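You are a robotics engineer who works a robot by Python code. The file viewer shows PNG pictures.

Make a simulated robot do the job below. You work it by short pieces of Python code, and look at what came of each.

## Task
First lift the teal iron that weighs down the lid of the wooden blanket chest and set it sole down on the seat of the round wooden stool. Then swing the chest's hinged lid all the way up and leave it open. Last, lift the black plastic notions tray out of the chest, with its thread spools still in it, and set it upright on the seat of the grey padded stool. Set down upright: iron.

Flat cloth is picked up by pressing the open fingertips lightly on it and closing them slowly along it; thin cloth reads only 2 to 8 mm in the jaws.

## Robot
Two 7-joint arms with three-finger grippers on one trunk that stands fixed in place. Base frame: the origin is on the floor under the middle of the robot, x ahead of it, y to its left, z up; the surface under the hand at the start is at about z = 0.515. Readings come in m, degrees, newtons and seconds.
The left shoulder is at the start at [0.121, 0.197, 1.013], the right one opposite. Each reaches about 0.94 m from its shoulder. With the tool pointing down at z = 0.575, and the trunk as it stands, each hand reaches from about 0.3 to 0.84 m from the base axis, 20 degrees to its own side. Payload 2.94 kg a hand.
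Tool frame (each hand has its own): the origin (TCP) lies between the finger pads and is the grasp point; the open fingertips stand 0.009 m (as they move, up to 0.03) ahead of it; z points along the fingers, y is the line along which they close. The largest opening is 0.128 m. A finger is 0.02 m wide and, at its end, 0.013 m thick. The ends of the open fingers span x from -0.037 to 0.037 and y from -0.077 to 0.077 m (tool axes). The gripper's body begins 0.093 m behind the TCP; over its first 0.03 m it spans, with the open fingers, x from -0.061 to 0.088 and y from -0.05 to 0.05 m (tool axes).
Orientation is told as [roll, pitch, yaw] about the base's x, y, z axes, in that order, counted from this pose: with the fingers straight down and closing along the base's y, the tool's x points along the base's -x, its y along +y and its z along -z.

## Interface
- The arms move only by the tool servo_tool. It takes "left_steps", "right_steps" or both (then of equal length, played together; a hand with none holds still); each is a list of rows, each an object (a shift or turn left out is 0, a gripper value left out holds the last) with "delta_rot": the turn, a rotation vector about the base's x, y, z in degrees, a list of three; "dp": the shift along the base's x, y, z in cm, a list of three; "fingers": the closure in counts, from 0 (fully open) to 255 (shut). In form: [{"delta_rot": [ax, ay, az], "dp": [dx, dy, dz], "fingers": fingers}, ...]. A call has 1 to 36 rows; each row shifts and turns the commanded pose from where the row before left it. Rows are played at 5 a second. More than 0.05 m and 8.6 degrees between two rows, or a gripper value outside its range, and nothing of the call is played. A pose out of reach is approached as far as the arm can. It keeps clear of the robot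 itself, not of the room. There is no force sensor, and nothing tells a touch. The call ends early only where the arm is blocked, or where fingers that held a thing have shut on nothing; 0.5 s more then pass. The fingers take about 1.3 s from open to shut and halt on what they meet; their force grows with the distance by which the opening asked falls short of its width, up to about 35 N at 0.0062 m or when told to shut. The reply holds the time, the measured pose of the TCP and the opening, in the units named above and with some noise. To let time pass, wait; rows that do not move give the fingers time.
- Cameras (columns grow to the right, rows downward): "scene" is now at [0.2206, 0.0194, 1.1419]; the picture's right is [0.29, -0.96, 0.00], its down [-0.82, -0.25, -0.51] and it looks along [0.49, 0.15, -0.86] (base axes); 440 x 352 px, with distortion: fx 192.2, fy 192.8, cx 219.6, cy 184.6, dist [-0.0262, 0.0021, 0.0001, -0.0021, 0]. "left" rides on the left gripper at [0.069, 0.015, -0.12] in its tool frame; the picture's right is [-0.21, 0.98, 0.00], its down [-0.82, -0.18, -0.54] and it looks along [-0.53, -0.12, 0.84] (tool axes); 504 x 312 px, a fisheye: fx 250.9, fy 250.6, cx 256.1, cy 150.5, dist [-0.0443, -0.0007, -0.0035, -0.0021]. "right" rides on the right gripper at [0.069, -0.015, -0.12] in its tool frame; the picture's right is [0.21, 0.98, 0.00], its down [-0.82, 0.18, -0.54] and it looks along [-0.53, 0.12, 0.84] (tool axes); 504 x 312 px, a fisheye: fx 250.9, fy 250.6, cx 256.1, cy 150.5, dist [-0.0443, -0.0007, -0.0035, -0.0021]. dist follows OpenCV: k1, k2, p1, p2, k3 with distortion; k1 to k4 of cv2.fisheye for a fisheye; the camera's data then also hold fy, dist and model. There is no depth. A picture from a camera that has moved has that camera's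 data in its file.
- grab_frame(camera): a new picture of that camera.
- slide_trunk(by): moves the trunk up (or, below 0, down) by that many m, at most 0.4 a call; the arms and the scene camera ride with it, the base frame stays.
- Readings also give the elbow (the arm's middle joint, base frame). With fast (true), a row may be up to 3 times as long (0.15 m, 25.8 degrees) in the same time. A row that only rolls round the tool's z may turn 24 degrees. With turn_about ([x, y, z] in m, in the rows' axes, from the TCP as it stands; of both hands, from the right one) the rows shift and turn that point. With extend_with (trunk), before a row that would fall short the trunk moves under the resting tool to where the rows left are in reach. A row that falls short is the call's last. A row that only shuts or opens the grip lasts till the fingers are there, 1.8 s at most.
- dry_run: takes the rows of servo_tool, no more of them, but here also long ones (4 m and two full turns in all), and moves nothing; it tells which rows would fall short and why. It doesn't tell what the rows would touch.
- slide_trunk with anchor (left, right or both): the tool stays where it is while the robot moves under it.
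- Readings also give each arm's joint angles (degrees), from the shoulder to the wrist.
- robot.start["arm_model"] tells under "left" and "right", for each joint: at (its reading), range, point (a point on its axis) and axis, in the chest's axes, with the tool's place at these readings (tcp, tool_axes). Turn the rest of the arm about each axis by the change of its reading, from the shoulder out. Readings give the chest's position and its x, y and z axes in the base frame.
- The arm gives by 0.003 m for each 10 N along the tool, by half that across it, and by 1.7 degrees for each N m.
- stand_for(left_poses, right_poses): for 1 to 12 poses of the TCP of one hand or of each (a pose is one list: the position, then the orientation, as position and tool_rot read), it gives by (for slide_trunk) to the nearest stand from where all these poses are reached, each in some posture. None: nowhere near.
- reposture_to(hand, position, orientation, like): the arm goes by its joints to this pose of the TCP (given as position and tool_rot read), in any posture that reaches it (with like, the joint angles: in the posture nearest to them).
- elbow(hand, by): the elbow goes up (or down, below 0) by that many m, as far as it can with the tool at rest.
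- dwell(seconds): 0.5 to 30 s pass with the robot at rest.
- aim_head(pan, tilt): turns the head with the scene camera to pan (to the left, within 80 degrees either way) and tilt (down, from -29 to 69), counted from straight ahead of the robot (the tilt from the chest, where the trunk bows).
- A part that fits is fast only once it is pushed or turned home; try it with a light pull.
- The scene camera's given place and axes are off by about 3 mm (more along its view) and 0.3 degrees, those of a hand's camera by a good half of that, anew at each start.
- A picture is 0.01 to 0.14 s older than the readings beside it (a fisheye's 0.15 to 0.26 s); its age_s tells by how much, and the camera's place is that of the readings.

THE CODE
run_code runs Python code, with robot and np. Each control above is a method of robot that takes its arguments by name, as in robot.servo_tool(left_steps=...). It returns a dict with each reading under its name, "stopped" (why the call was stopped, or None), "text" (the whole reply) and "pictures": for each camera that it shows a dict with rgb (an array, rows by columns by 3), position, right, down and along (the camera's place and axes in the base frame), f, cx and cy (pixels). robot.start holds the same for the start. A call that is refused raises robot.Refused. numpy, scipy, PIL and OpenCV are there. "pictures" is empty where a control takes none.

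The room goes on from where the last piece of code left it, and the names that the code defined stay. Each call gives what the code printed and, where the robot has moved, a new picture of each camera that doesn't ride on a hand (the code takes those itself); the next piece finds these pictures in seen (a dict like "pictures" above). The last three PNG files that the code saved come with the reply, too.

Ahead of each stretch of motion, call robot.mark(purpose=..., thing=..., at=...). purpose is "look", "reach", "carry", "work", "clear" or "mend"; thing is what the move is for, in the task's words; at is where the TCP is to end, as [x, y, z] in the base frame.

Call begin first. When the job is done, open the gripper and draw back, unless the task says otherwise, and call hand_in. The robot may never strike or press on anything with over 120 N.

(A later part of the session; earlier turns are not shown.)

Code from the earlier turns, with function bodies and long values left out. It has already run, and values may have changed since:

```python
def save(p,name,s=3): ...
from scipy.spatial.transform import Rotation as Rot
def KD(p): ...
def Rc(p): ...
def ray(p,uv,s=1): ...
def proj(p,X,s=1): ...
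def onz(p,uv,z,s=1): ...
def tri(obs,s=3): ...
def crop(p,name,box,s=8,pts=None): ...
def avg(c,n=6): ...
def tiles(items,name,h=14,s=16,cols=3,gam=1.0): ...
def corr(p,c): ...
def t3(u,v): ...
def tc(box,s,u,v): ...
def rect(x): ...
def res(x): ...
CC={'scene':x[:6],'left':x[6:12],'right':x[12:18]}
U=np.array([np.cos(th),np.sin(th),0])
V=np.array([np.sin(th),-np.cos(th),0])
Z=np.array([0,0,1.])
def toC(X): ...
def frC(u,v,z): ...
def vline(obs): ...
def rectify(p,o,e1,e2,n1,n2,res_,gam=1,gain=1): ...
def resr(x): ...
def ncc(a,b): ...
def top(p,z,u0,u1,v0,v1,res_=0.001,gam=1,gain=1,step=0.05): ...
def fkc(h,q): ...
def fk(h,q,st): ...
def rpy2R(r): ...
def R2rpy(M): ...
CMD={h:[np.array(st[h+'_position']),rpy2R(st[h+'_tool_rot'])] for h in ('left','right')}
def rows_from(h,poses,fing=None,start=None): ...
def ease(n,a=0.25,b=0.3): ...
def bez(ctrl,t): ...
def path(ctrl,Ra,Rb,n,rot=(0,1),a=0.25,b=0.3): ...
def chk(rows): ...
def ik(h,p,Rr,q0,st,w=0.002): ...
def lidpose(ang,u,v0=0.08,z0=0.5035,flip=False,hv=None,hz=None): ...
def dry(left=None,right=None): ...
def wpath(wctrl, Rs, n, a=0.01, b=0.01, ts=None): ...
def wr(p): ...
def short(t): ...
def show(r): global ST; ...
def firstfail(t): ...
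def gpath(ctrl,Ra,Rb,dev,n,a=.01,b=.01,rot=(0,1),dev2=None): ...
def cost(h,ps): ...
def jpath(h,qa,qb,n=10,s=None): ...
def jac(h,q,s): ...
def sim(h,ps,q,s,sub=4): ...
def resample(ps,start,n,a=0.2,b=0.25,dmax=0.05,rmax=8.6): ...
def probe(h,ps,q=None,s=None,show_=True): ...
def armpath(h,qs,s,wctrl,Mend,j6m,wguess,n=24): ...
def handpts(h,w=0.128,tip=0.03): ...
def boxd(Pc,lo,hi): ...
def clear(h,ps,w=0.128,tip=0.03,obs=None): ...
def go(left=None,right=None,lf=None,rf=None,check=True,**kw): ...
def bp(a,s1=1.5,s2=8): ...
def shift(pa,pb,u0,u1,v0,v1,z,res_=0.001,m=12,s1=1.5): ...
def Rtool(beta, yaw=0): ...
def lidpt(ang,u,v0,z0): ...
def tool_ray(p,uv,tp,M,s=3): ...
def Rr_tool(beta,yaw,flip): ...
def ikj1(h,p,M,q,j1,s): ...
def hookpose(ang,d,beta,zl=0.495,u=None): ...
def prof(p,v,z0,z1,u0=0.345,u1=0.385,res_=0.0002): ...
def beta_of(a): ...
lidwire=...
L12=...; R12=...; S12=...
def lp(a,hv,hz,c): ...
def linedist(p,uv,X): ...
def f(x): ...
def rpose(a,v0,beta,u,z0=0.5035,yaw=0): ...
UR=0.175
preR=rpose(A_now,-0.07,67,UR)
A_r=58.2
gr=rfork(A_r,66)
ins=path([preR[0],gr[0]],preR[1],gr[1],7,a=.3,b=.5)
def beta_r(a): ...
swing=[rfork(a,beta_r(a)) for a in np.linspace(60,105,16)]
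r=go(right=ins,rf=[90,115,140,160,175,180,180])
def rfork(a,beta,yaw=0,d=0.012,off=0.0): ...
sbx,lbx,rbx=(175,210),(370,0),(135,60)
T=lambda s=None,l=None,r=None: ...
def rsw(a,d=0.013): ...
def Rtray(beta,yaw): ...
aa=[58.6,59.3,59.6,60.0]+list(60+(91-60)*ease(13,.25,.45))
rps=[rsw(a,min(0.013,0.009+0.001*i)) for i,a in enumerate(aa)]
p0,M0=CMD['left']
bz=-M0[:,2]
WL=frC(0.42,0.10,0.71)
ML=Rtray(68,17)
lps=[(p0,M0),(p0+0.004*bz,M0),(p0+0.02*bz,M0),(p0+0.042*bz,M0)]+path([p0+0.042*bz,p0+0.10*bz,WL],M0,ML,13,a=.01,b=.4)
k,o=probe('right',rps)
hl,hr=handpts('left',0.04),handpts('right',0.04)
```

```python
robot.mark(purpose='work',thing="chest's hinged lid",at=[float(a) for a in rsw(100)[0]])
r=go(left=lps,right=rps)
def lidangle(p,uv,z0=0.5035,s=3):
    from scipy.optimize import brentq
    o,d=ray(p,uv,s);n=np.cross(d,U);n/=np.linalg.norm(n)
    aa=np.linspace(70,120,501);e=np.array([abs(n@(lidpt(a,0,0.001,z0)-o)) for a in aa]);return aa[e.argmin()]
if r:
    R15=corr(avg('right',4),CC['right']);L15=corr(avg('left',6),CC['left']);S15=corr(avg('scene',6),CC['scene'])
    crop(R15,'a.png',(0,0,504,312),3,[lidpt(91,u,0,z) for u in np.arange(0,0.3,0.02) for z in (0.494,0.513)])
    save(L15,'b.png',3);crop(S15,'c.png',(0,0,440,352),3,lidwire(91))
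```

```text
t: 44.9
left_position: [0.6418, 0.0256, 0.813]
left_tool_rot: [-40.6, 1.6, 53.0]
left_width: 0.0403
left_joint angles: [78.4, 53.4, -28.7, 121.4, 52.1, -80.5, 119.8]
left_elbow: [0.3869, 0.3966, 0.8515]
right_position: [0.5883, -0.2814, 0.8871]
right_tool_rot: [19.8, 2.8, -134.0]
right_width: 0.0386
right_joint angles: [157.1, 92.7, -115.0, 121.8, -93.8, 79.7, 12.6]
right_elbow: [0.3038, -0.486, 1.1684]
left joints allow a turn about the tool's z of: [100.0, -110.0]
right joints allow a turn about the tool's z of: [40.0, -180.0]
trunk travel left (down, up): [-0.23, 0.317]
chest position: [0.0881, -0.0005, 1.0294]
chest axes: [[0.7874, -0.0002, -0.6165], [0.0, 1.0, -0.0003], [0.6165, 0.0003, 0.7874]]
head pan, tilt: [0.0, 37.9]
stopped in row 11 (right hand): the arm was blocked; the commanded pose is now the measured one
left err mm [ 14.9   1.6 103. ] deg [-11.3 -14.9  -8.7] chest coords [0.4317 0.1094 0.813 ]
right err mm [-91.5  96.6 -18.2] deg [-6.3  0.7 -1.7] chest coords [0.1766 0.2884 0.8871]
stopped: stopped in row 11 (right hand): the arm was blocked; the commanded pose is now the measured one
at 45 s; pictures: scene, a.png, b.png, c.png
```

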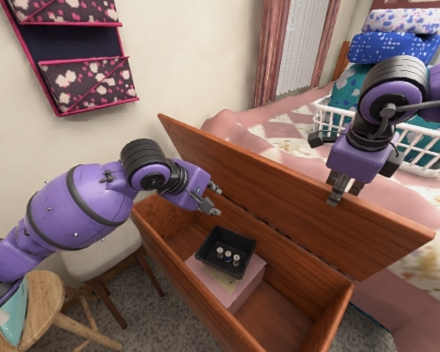

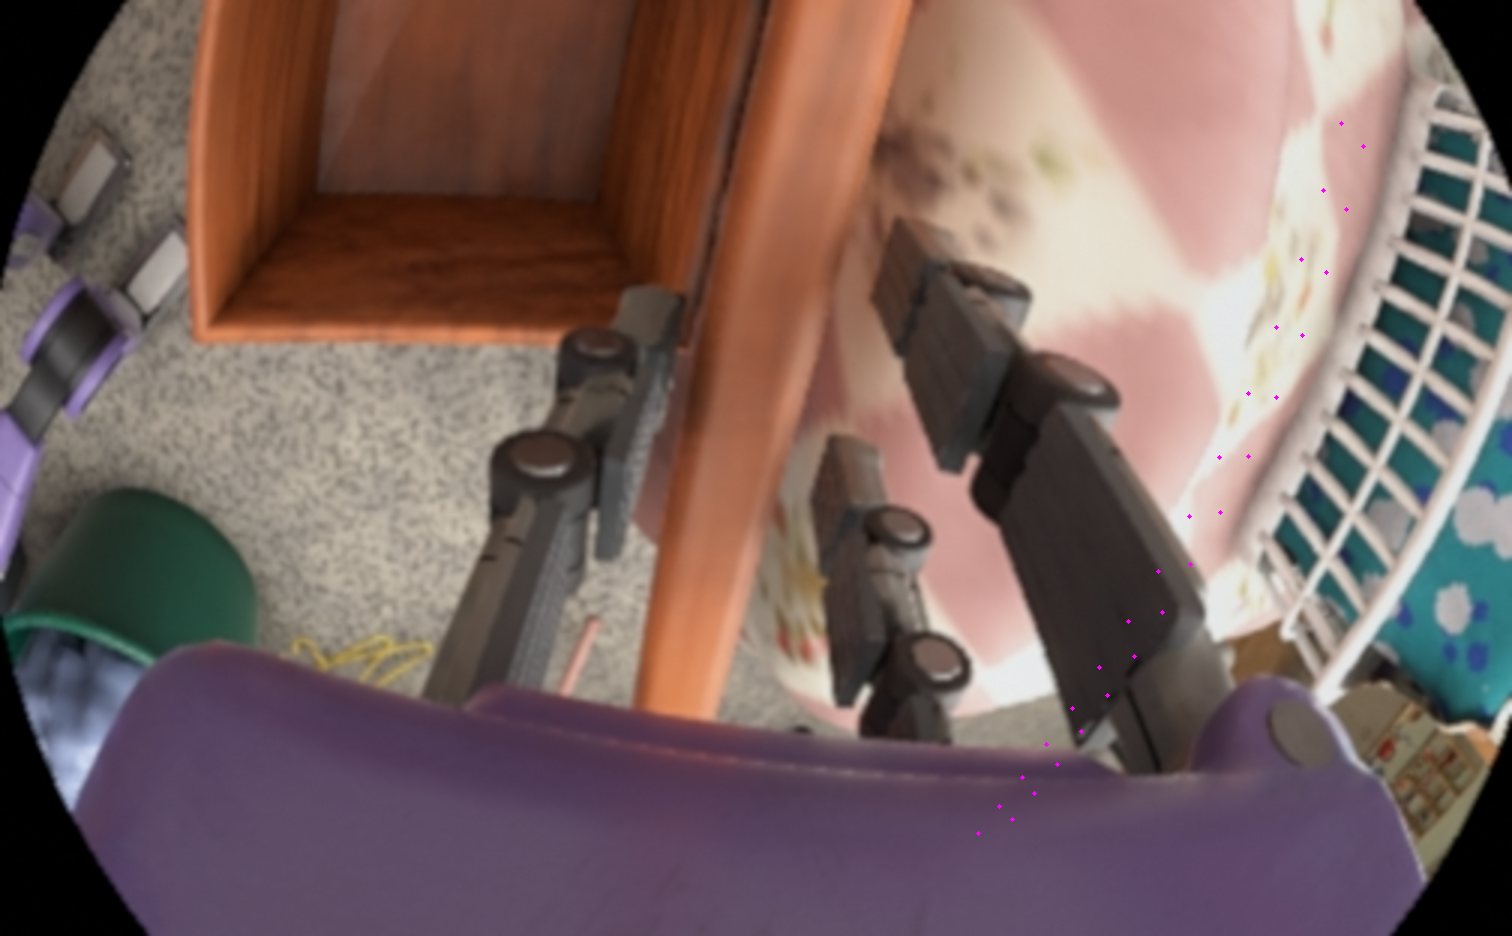

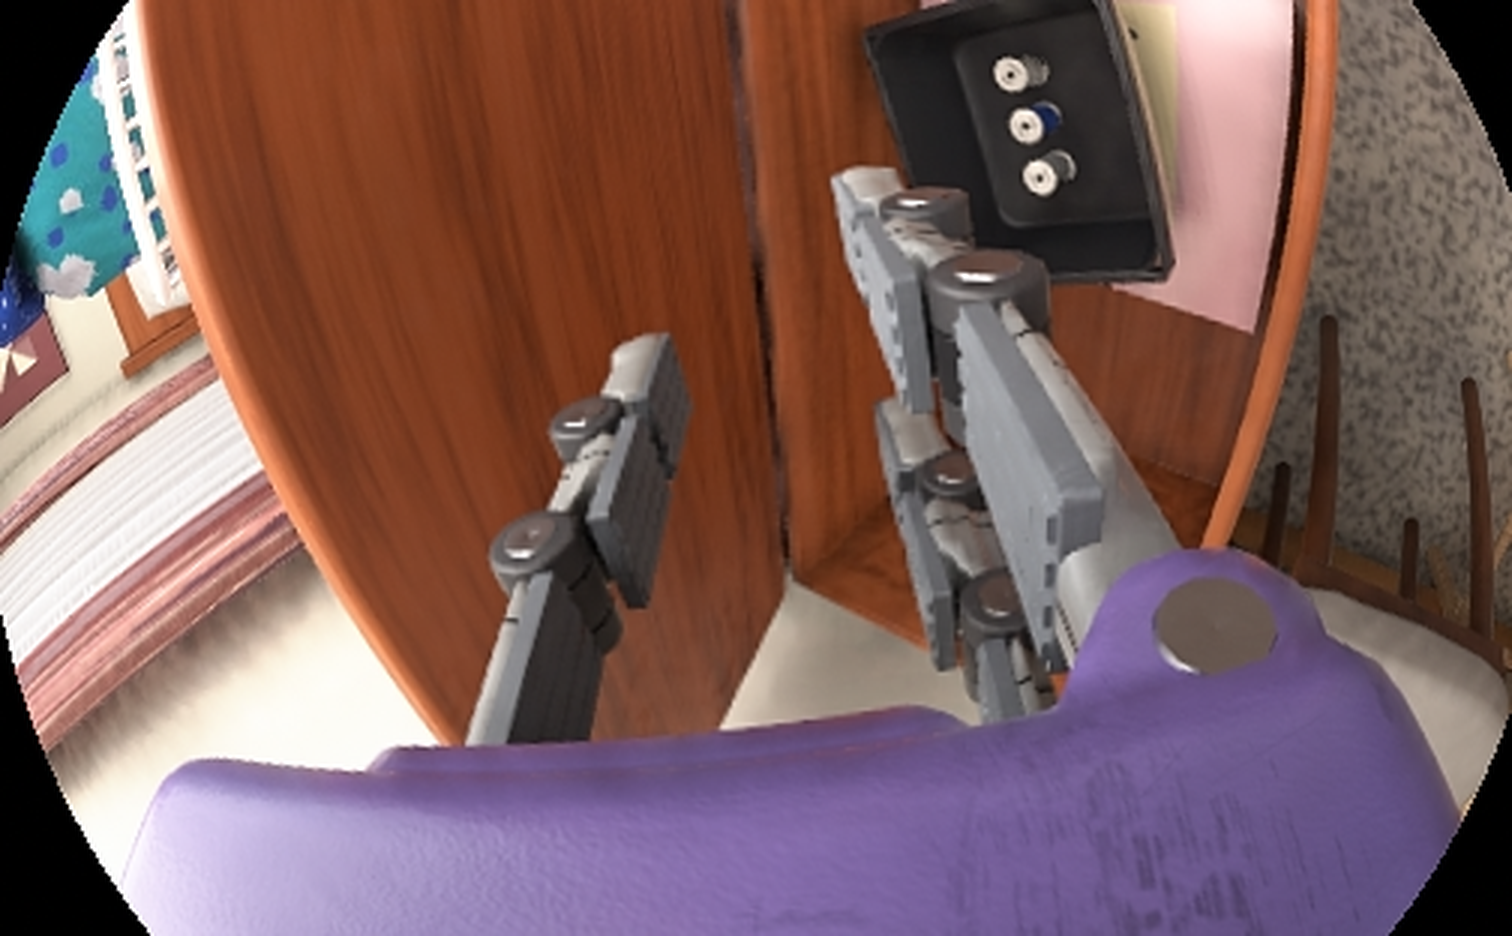

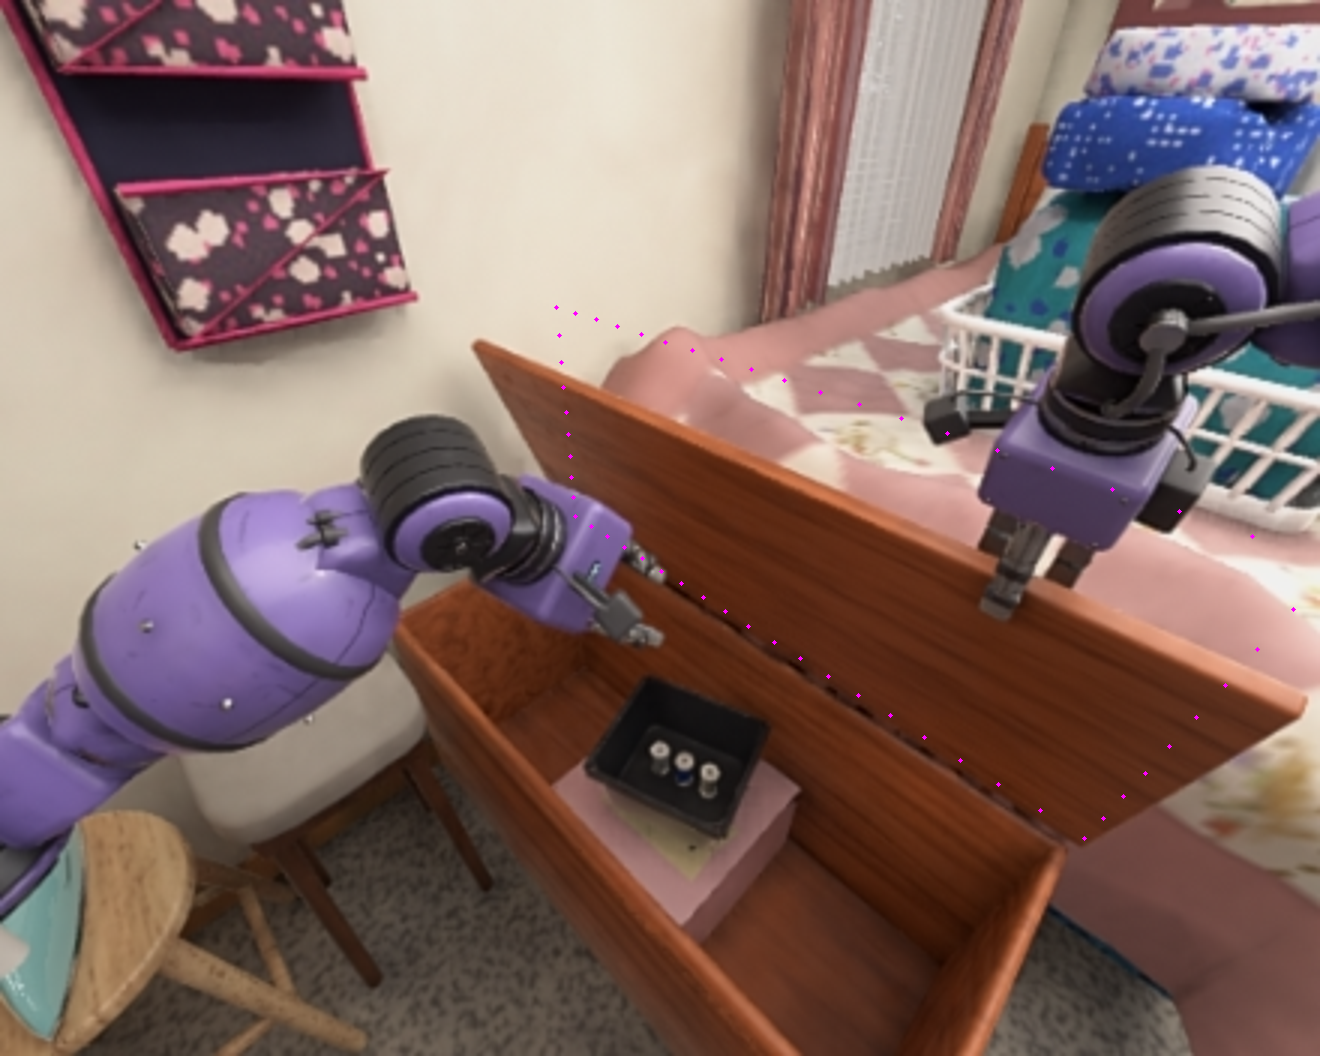

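```python
print(aa[8],toC(rps[8][0]),toC(CMD['right'][0]))
aa=list(71.7+(91-71.7)*ease(11,.25,.4))
rps=[rsw(a) for a in aa]
lps=path([CMD['left'][0],WL],CMD['left'][1],ML,11,a=.25,b=.4)
k,o=probe('right',rps);print([x[0].round(0) for x in o[::2]])
r=go(left=lps,right=rps)
if r:
    R16=corr(avg('right',4),CC['right']);L16=corr(avg('left',6),CC['left']);S16=corr(avg('scene',6),CC['scene'])
    crop(R16,'a.png',(0,0,504,312),3,[lidpt(91,u,0,z) for u in np.arange(0,0.3,0.02) for z in (0.494,0.513)])
    save(L16,'b.png',3);crop(S16,'c.png',(0,0,440,352),3,lidwire(91))
```

```text
72.34960363768057 [0.1741 0.2926 0.8893] [0.1766 0.2884 0.8871]
ok [ 154.   94. -115.   97.  -85.   72.  -15.]
[array([ 157.,   93., -115.,  122.,  -95.,   80.,   12.]), array([ 157.,   95., -115.,  118.,  -93.,   79.,    7.]), array([ 157.,   95., -115.,  111.,  -91.,   77.,   -1.]), array([ 155.,   95., -115.,  104.,  -88.,   74.,   -8.]), array([ 154.,   94., -115.,   99.,  -86.,   73.,  -13.]), array([ 154.,   94., -115.,   97.,  -85.,   72.,  -15.])]
t: 45.8
left_position: [0.6418, 0.0249, 0.8105]
left_tool_rot: [-40.7, 1.7, 53.0]
left_width: 0.0403
left_joint angles: [78.1, 53.3, -28.7, 121.4, 51.9, -80.4, 119.8]
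left_elbow: [0.3843, 0.3955, 0.8481]
right_position: [0.587, -0.2823, 0.8879]
right_tool_rot: [20.0, 3.0, -133.9]
right_width: 0.0384
right_joint angles: [156.9, 93.1, -114.6, 122.1, -94.2, 79.8, 12.6]
right_elbow: [0.3026, -0.4883, 1.1655]
left joints allow a turn about the tool's z of: [100.0, -110.0]
right joints allow a turn about the tool's z of: [0.0, -180.0]
trunk travel left (down, up): [-0.23, 0.317]
chest position: [0.0881, -0.0007, 1.0294]
chest axes: [[0.7874, 0.0, -0.6165], [0.0, 1.0, -0.0001], [0.6165, 0.0001, 0.7874]]
head pan, tilt: [0.0, 37.9]
stopped in row 3 (right hand): the arm was blocked; the commanded pose is now the measured one
left err mm [ 14.9   0.9 100.5] deg [-11.5 -14.9  -8.7] chest coords [0.4312 0.1099 0.8105]
right err mm [-92.8  95.7 -17.4] deg [-6.3  0.4 -1.6] chest coords [0.175  0.2881 0.8879]
stopped: stopped in row 3 (right hand): the arm was blocked; the commanded pose is now the measured one
at 46 s; pictures: scene, a.png, b.png, c.png
```

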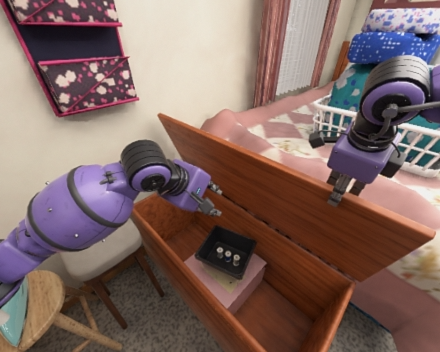

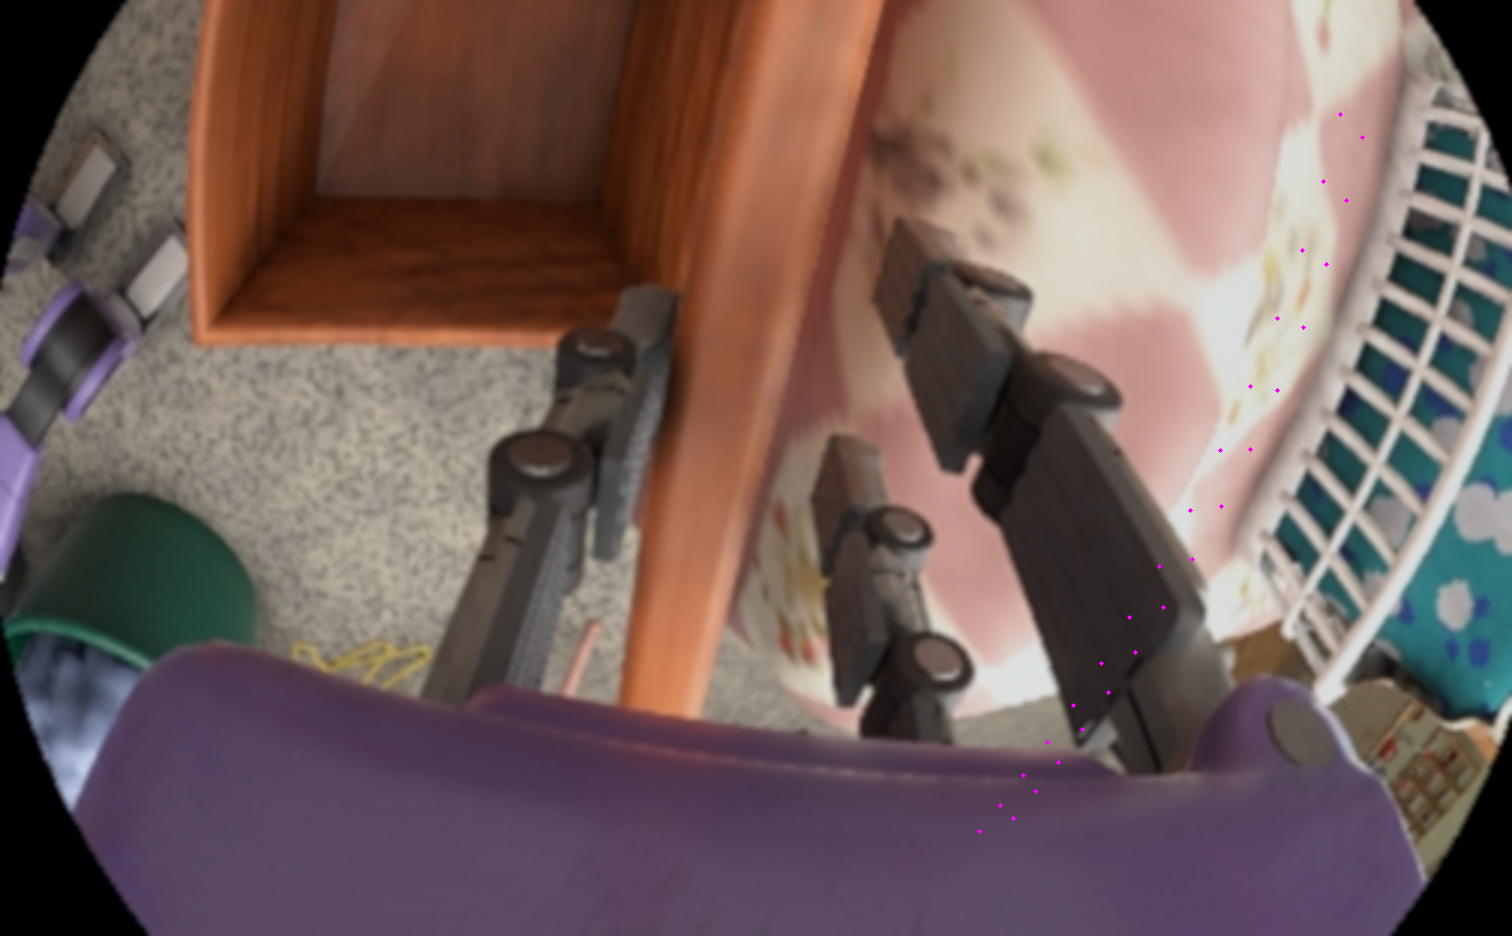

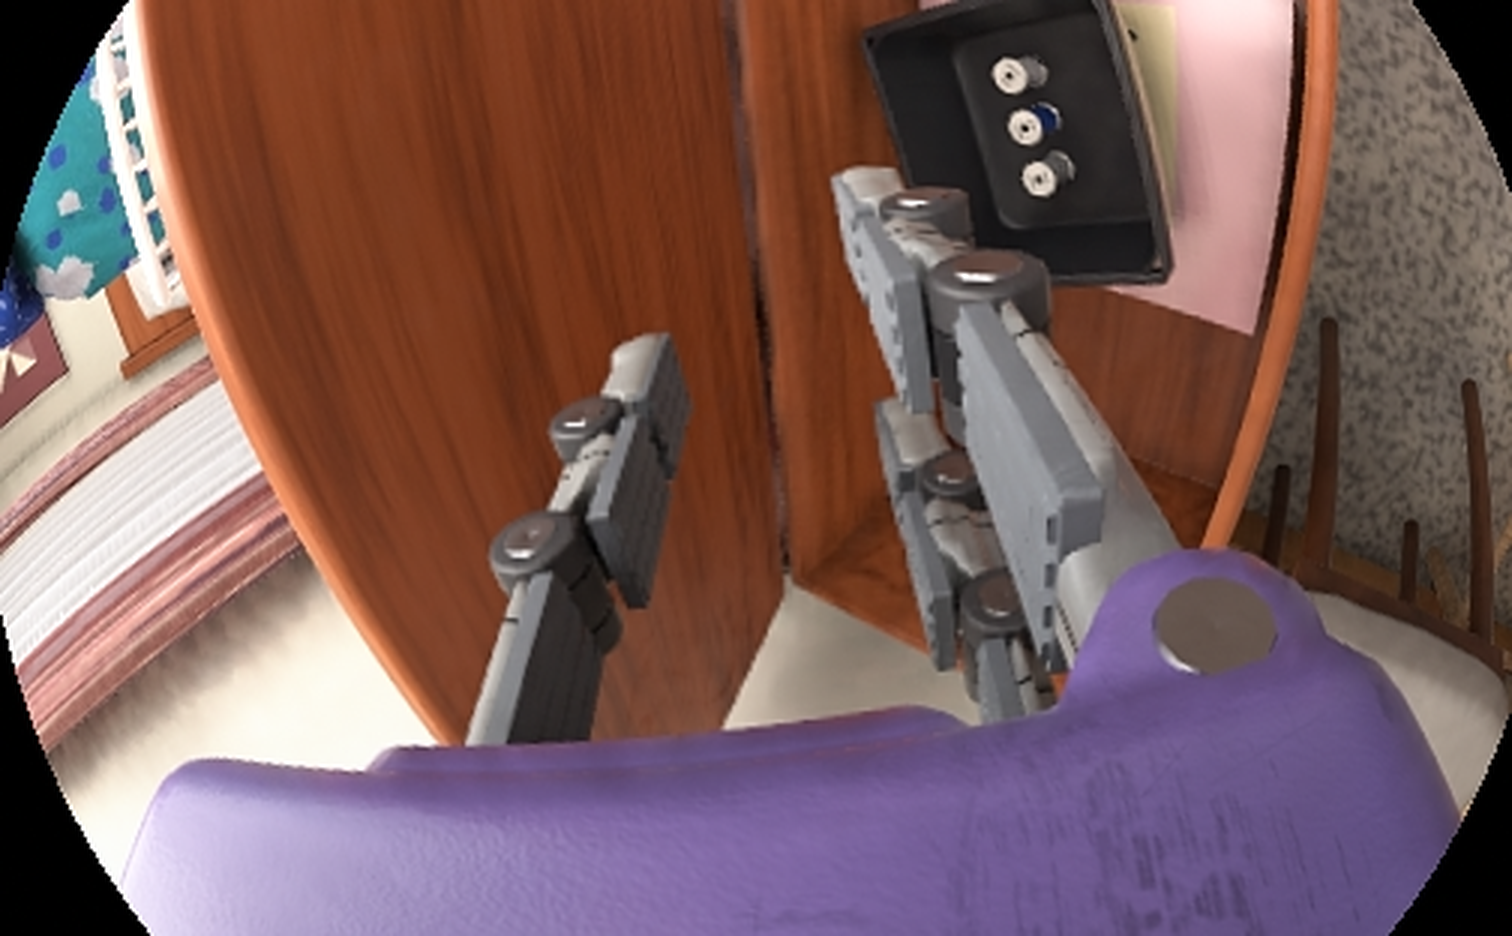

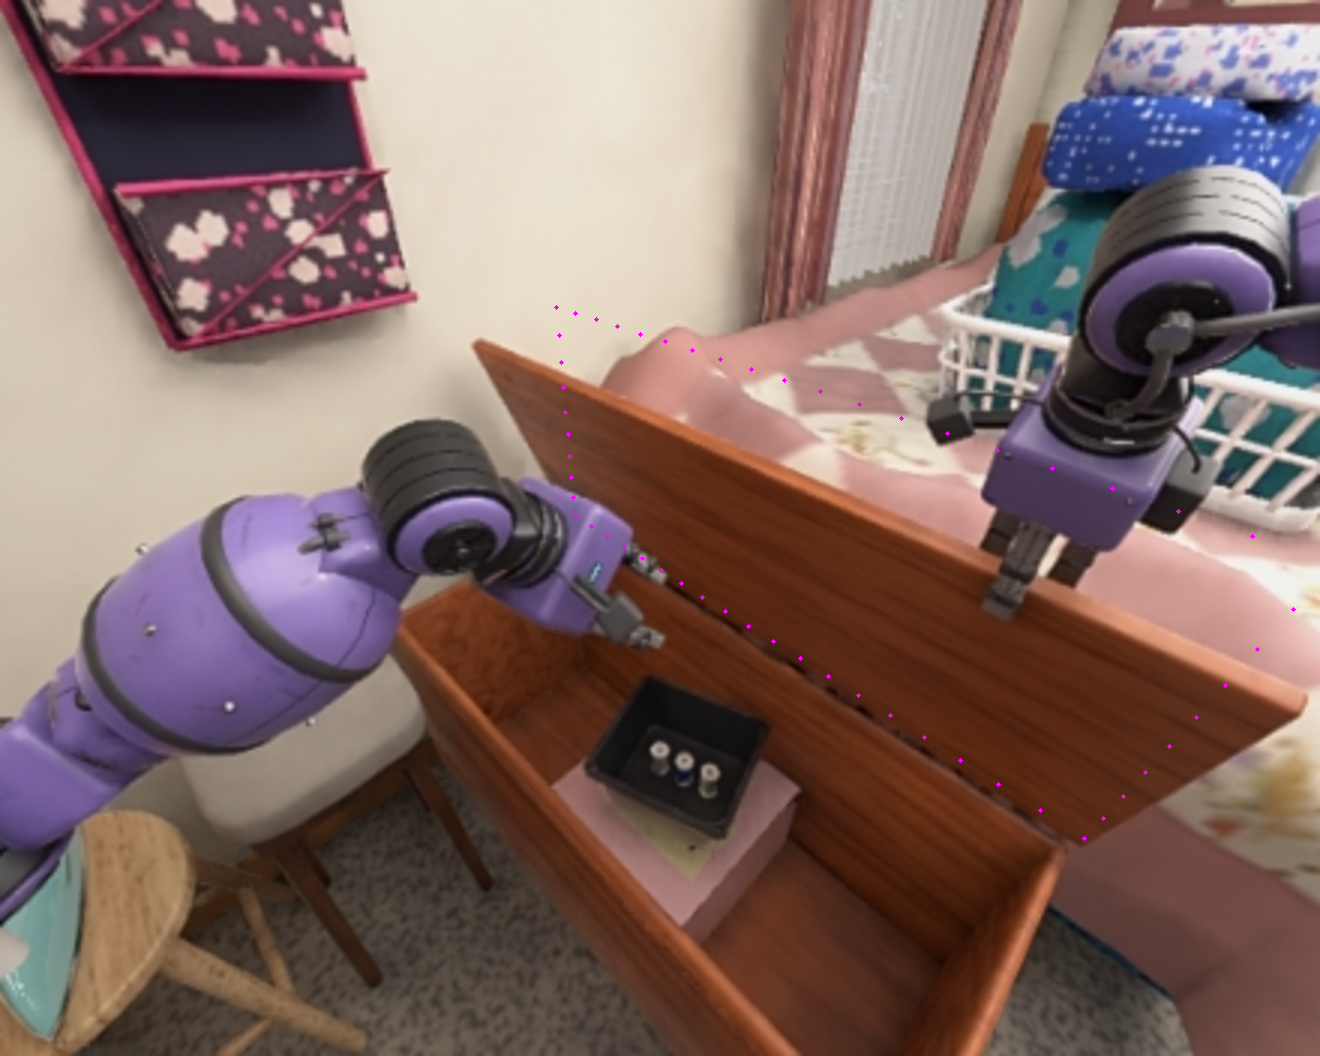

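```python
qr=np.array(ST['right_joint angles'])
for ky,y0 in ((-0.25,-3.4),(0.5,-3.4),(1.5,-3.4),(-1.5,-3.4)):
    ps=[rfork(a,66+(a-A_r)*0.25,y0+ky*(a-71.7),0.013) for a in np.linspace(72,80,36)]
    print(ky,short(dry(right=ps)));o=sim('right',ps,qr,ST,1);print('  ',[x[0].round(0) for x in o[::12]])
p0,M0=CMD['right']
for nm,d in (('+U',U),('-U',-U),('+V',V),('-V',-V),('+Z',Z),('-Z',-Z)):
    ps=[(p0+d*0.002*i,M0) for i in range(1,31)];print(nm,end=' ');probe('right',ps)
for s_ in (1,-1):
    ps=[(p0,M0@Rot.from_rotvec([0,0,np.radians(s_*2*i)]).as_matrix()) for i in range(1,31)];print('roll',s_,end=' ');probe('right',ps)
print([lidangle(S,(1300,712),0.494) for S in (S15,S16)],np.abs(S15['rgb'].astype(int)-S16['rgb'])[220:290,380:440].mean(),np.abs(S15['rgb'].astype(int)-S16['rgb'])[220:290,380:440].max())
```

```text
-0.25 every row is in reach
   [array([ 157.,   93., -115.,  122.,  -95.,   80.,   13.]), array([ 157.,   94., -114.,  119.,  -94.,   79.,    9.]), array([ 157.,   95., -114.,  116.,  -93.,   78.,    5.])]
0.5 every row is in reach
   [array([ 157.,   93., -115.,  122.,  -95.,   80.,   13.]), array([ 157.,   92., -115.,  118.,  -93.,   81.,    9.]), array([ 157.,   92., -115.,  114.,  -91.,   81.,    5.])]
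1.5 every row is in reach
   [array([ 157.,   93., -115.,  122.,  -94.,   80.,   13.]), array([ 157.,   90., -115.,  116.,  -92.,   83.,   10.]), array([ 156.,   87., -115.,  110.,  -90.,   86.,    6.])]
-1.5 every row is in reach
   [array([ 157.,   94., -115.,  123.,  -95.,   80.,   13.]), array([ 157.,   97., -114.,  121.,  -95.,   76.,    8.]), array([ 157.,  100., -114.,  119.,  -95.,   72.,    3.])]
+U ok [ 155.   83. -113.  114.  -92.   78.   15.]
-U ok [ 159.  104. -115.  129.  -96.   83.    8.]
+V ok [ 155.   93. -115.  112.  -94.   77.    3.]
-V ok [ 159.   91. -113.  131.  -93.   82.   23.]
+Z ok [ 163.   93. -111.  119.  -88.   87.    9.]
-Z ok [ 151.   91. -118.  123. -100.   73.   17.]
roll 1 ok [ 157.   93. -114.  122.  -94.   80.   73.]
roll -1 ok [ 158.   93. -115.  122.  -94.   80.  -47.]
[np.float64(70.7), np.float64(70.7)] 1.9905555555555556 51
at 46 s; pictures: scene
```

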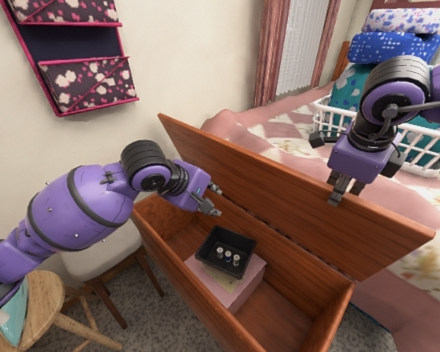

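```python
robot.mark(purpose='mend',thing="chest's hinged lid",at=[float(a) for a in rsw(73.5)[0]])
aa=[71.7,71.7,71.75,71.8,72.0,72.3,72.6,72.9,73.2,73.5];yy=[-2.5,0,3,5.5,7,7.5,7.5,7.5,7.5,7.5]
rps=[rfork(a,69.8,y,0.013) for a,y in zip(aa,yy)]
k,o=probe('right',rps);print([x[0].round(1) for x in o[::2]])
r=go(right=rps)
if r:
    R17=corr(avg('right',4),CC['right']);S17=corr(avg('scene',6),CC['scene'])
    crop(R17,'a.png',(0,0,504,312),3,[lidpt(72.5,u,0,z) for u in np.arange(0,0.3,0.02) for z in (0.494,0.513)])
    crop(S17,'c.png',(0,0,440,352),3,lidwire(70.7))
```

```text
ok [ 157.   85. -116.  114.  -90.   88.   12.]
[array([ 157.1,   92.6, -114.6,  122. ,  -94. ,   80.6,   12.9]), array([ 157. ,   88.3, -115. ,  118.9,  -91.6,   84.6,   13.7]), array([ 156.7,   85.2, -115.5,  116.3,  -89.8,   87.3,   13.9]), array([ 156.7,   84.9, -115.5,  115.3,  -89.6,   87.6,   13.2]), array([ 156.7,   85. , -115.5,  114.7,  -89.7,   87.6,   12.5])]
t: 46.5
left_position: [0.6418, 0.0252, 0.8104]
left_tool_rot: [-40.7, 1.7, 53.0]
left_width: 0.0403
left_joint angles: [78.1, 53.3, -28.7, 121.4, 51.9, -80.4, 119.7]
left_elbow: [0.3843, 0.3955, 0.8481]
right_position: [0.5871, -0.2819, 0.8869]
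right_tool_rot: [20.0, 3.0, -133.9]
right_width: 0.0384
right_joint angles: [156.8, 93.1, -114.5, 122.3, -94.3, 79.8, 12.8]
right_elbow: [0.3026, -0.4883, 1.1655]
right joints allow a turn about the tool's z of: [0.0, -180.0]
trunk travel left (down, up): [-0.23, 0.317]
chest position: [0.0882, -0.0007, 1.0294]
chest axes: [[0.7873, -0.0001, -0.6166], [0.0, 1.0, -0.0001], [0.6166, 0.0001, 0.7873]]
head pan, tilt: [0.0, 37.9]
stopped in row 2 (right hand): the arm was blocked; the commanded pose is now the measured one
right err mm [-9.9  7.7 -4.5] deg [ 7.3 -6.9  3.6] chest coords [0.1754 0.2879 0.8869]
stopped: stopped in row 2 (right hand): the arm was blocked; the commanded pose is now the measured one
at 46 s; pictures: scene, a.png, c.png
```

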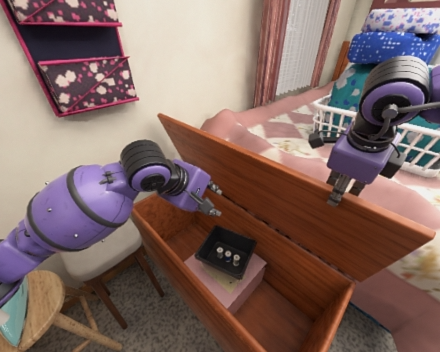

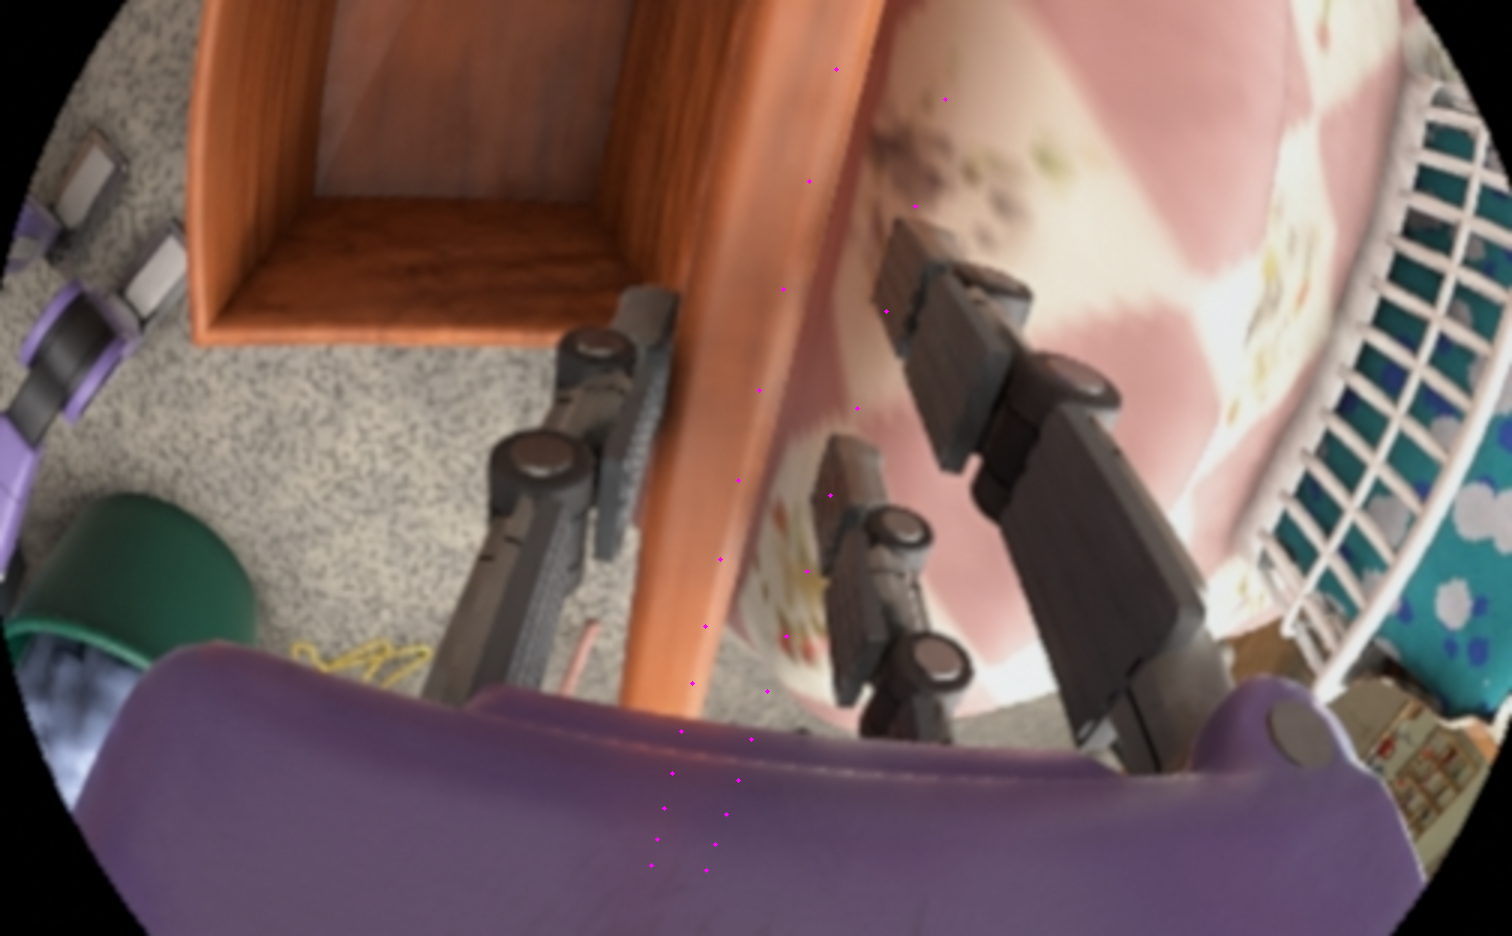

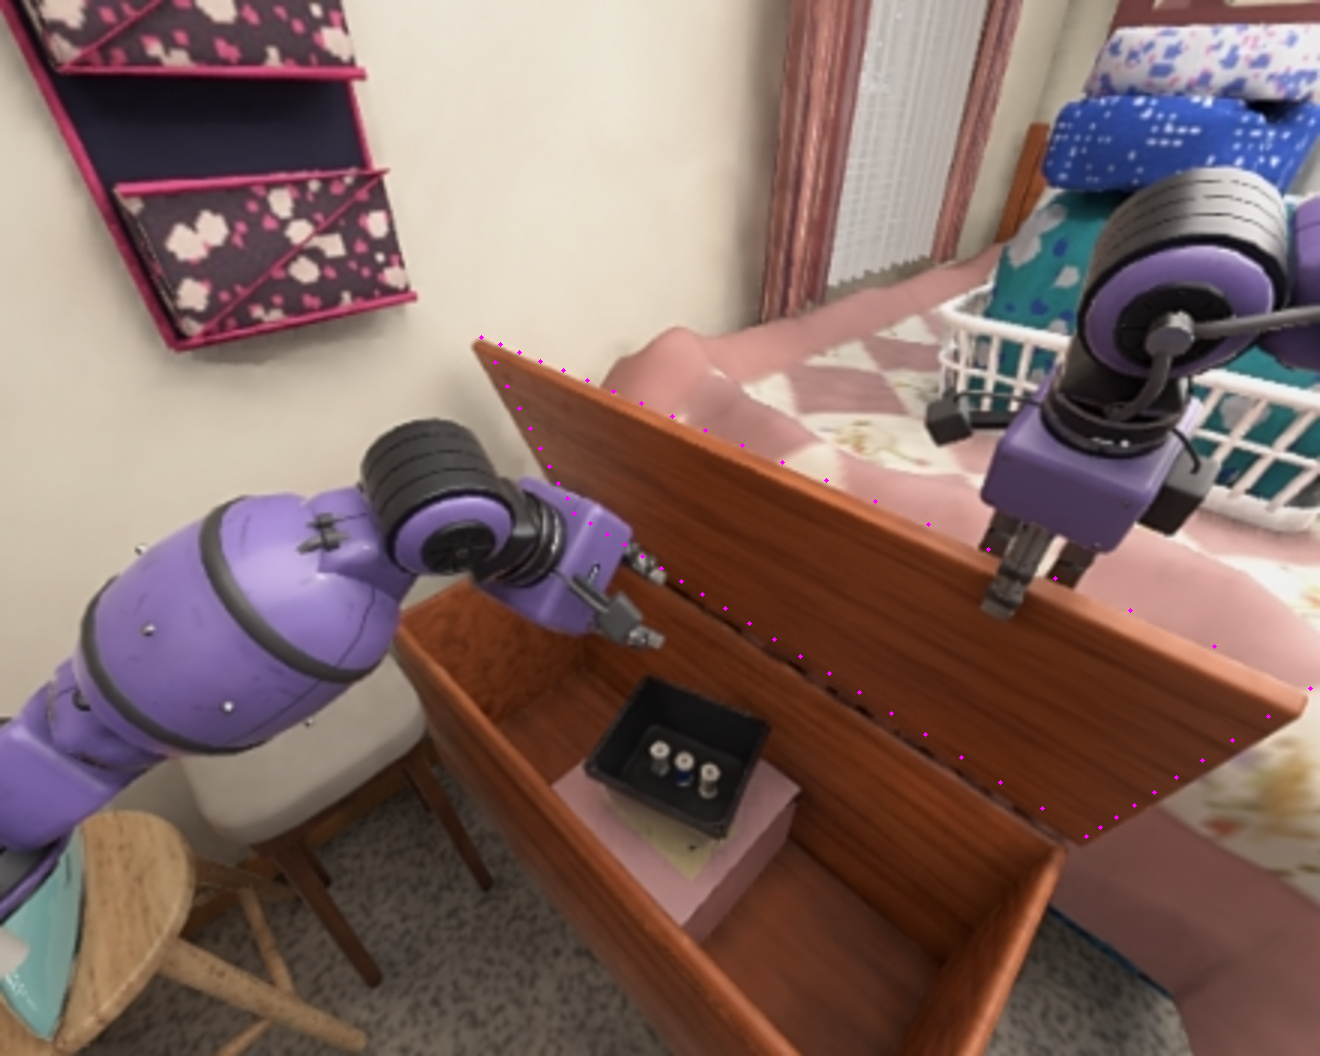

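```python
qr=np.array(ST['right_joint angles'])
p_,M_,_,pts0=jac('right',qr,ST)
for j1 in (163,166,169):
    qn,e=ikj1('right',p_,M_,qr,j1,ST);print(qn.round(1),jac('right',qn,ST)[3][3]-pts0[3])
for kb in (0,0.15,0.3):
  for ky in (0,-0.4,-0.8):
    sw=[rfork(a,69.8+(a-71.7)*kb,-3+ky*(a-71.7),0.013) for a in np.linspace(72,105,12)]
    o=sim('right',sw,qn,ST,2);print(kb,ky,[round(x[0][0],1).item() for x in o],[int(round(x[0][1])) for x in o[::3]])
```

```text
[ 163.    92.1 -122.   122.1  -93.6   77.5   12.9] [-0.0016  0.0044  0.0122]
[ 166.    91.4 -125.7  122.   -93.1   76.3   13. ] [-0.0024  0.0069  0.0187]
[ 169.    90.6 -129.5  121.9  -92.7   74.9   13.1] [-0.0032  0.0099  0.0257]
0 0 [169.2, 169.1, 168.7, 168.1, 167.3, 166.3, 165.0, 163.5, 161.7, 159.7, 157.5, 154.9] [91, 91, 89, 86]
0 -0.4 [169.3, 169.3, 169.0, 168.6, 167.9, 167.0, 165.9, 164.5, 162.9, 160.9, 158.6, 155.9] [91, 94, 95, 93]
0 -0.8 [169.3, 169.4, 169.3, 168.9, 168.4, 167.5, 166.5, 165.1, 163.4, 161.3, 158.7, 155.3] [91, 97, 100, 100]
0.15 0 [169.2, 169.0, 168.6, 167.9, 167.0, 165.8, 164.4, 162.6, 160.6, 158.3, 155.7, 152.8] [91, 91, 89, 85]
0.15 -0.4 [169.3, 169.2, 168.9, 168.4, 167.6, 166.6, 165.3, 163.7, 161.8, 159.5, 156.9, 153.8] [91, 94, 94, 92]
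0.15 -0.8 [169.3, 169.4, 169.2, 168.8, 168.1, 167.2, 165.9, 164.4, 162.4, 159.9, 156.8, 153.0] [91, 97, 100, 99]
0.3 0 [169.2, 169.0, 168.5, 167.7, 166.6, 165.3, 163.6, 161.7, 159.3, 156.7, 153.7, 150.2] [91, 91, 88, 83]
0.3 -0.4 [169.3, 169.2, 168.8, 168.2, 167.3, 166.1, 164.6, 162.8, 160.5, 157.9, 154.8, 151.2] [91, 94, 94, 91]
0.3 -0.8 [169.3, 169.3, 169.1, 168.6, 167.8, 166.7, 165.3, 163.4, 161.1, 158.3, 154.7, 150.4] [91, 97, 99, 97]
at 46 s; pictures: none, as the robot has not moved
```

```python
robot.mark(purpose='mend',thing="chest's hinged lid",at=[float(a) for a in CMD['right'][0]])
try:
    r=robot.elbow(hand='right',by=0.025);show(r)
except robot.Refused as e: print('refused',e)
```

```text
t: 47.5
left_position: [0.6418, 0.0252, 0.8108]
left_tool_rot: [-40.7, 1.6, 53.1]
left_width: 0.0403
left_joint angles: [78.1, 53.3, -28.7, 121.4, 51.9, -80.3, 119.7]
left_elbow: [0.3848, 0.396, 0.8503]
right_position: [0.5873, -0.2814, 0.8865]
right_tool_rot: [19.6, 3.0, -133.8]
right_width: 0.0384
right_joint angles: [169.1, 90.6, -129.9, 121.7, -92.4, 74.6, 12.9]
right_elbow: [0.2994, -0.4775, 1.19]
trunk travel left (down, up): [-0.23, 0.317]
chest position: [0.0893, 0.0004, 1.0309]
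chest axes: [[0.7876, -0.0002, -0.6162], [0.0, 1.0, -0.0003], [0.6162, 0.0002, 0.7876]]
head pan, tilt: [0.0, 37.9]
at 48 s; pictures: scene
```

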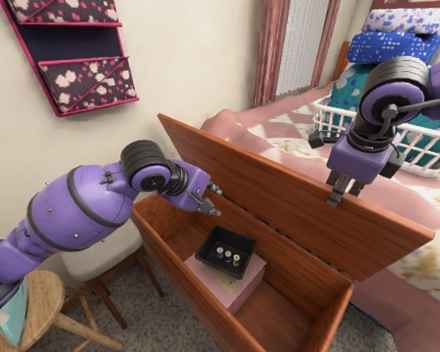

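```python
def rsw(a,d=0.013,off=0.0): return rfork(a,70+(a-71.7)*0.1,-3-0.4*(a-71.7),d,off)
robot.mark(purpose='work',thing="chest's hinged lid",at=[float(a) for a in rsw(100)[0]])
aa=list(71.6+(91-71.6)*ease(10,.25,.45))
rps=[rsw(a) for a in aa]
lps=path([CMD['left'][0],WL],CMD['left'][1],ML,10,a=.25,b=.4)
k,o=probe('right',rps)
r=go(left=lps,right=rps)
if r:
    R18=corr(avg('right',4),CC['right']);L18=corr(avg('left',6),CC['left']);S18=corr(avg('scene',6),CC['scene'])
    crop(R18,'a.png',(0,0,504,312),3,[lidpt(91,u,0,z) for u in np.arange(0,0.3,0.02) for z in (0.494,0.513)])
    save(L18,'b.png',3);crop(S18,'c.png',(0,0,440,352),3,lidwire(91))
```

```text
ok [ 165.   95. -129.  100.  -86.   66.  -14.]
t: 49.5
left_position: [0.6316, 0.0274, 0.737]
left_tool_rot: [-26.9, 0.6, 60.0]
left_width: 0.0403
left_joint angles: [79.8, 47.6, -35.9, 114.8, 48.7, -90.2, 125.2]
left_elbow: [0.3969, 0.3639, 0.8356]
right_position: [0.638, -0.3362, 0.9005]
right_tool_rot: [12.9, 7.9, -132.4]
right_width: 0.0426
right_joint angles: [165.6, 94.6, -127.2, 105.6, -82.4, 70.6, -8.9]
right_elbow: [0.2866, -0.4908, 1.1748]
left joints allow a turn about the tool's z of: [90.0, -110.0]
right joints allow a turn about the tool's z of: [180.0, -160.0]
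trunk travel left (down, up): [-0.23, 0.317]
chest position: [0.087, -0.0001, 1.0309]
chest axes: [[0.7883, -0.0011, -0.6153], [0.0001, 1.0, -0.0017], [0.6153, 0.0013, 0.7883]]
head pan, tilt: [0.0, 37.9]
stopped in row 8 (right hand): the arm was blocked; the commanded pose is now the measured one
left err mm [ 4.7  3.4 27. ] deg [-2.9 -4.  -2. ] chest coords [0.4257 0.1009 0.737 ]
right err mm [-40.9  41.9  -4.5] deg [1.9 5.5 0.1] chest coords [0.1729 0.3623 0.9005]
stopped: stopped in row 8 (right hand): the arm was blocked; the commanded pose is now the measured one
at 49 s; pictures: scene, a.png, b.png, c.png
```

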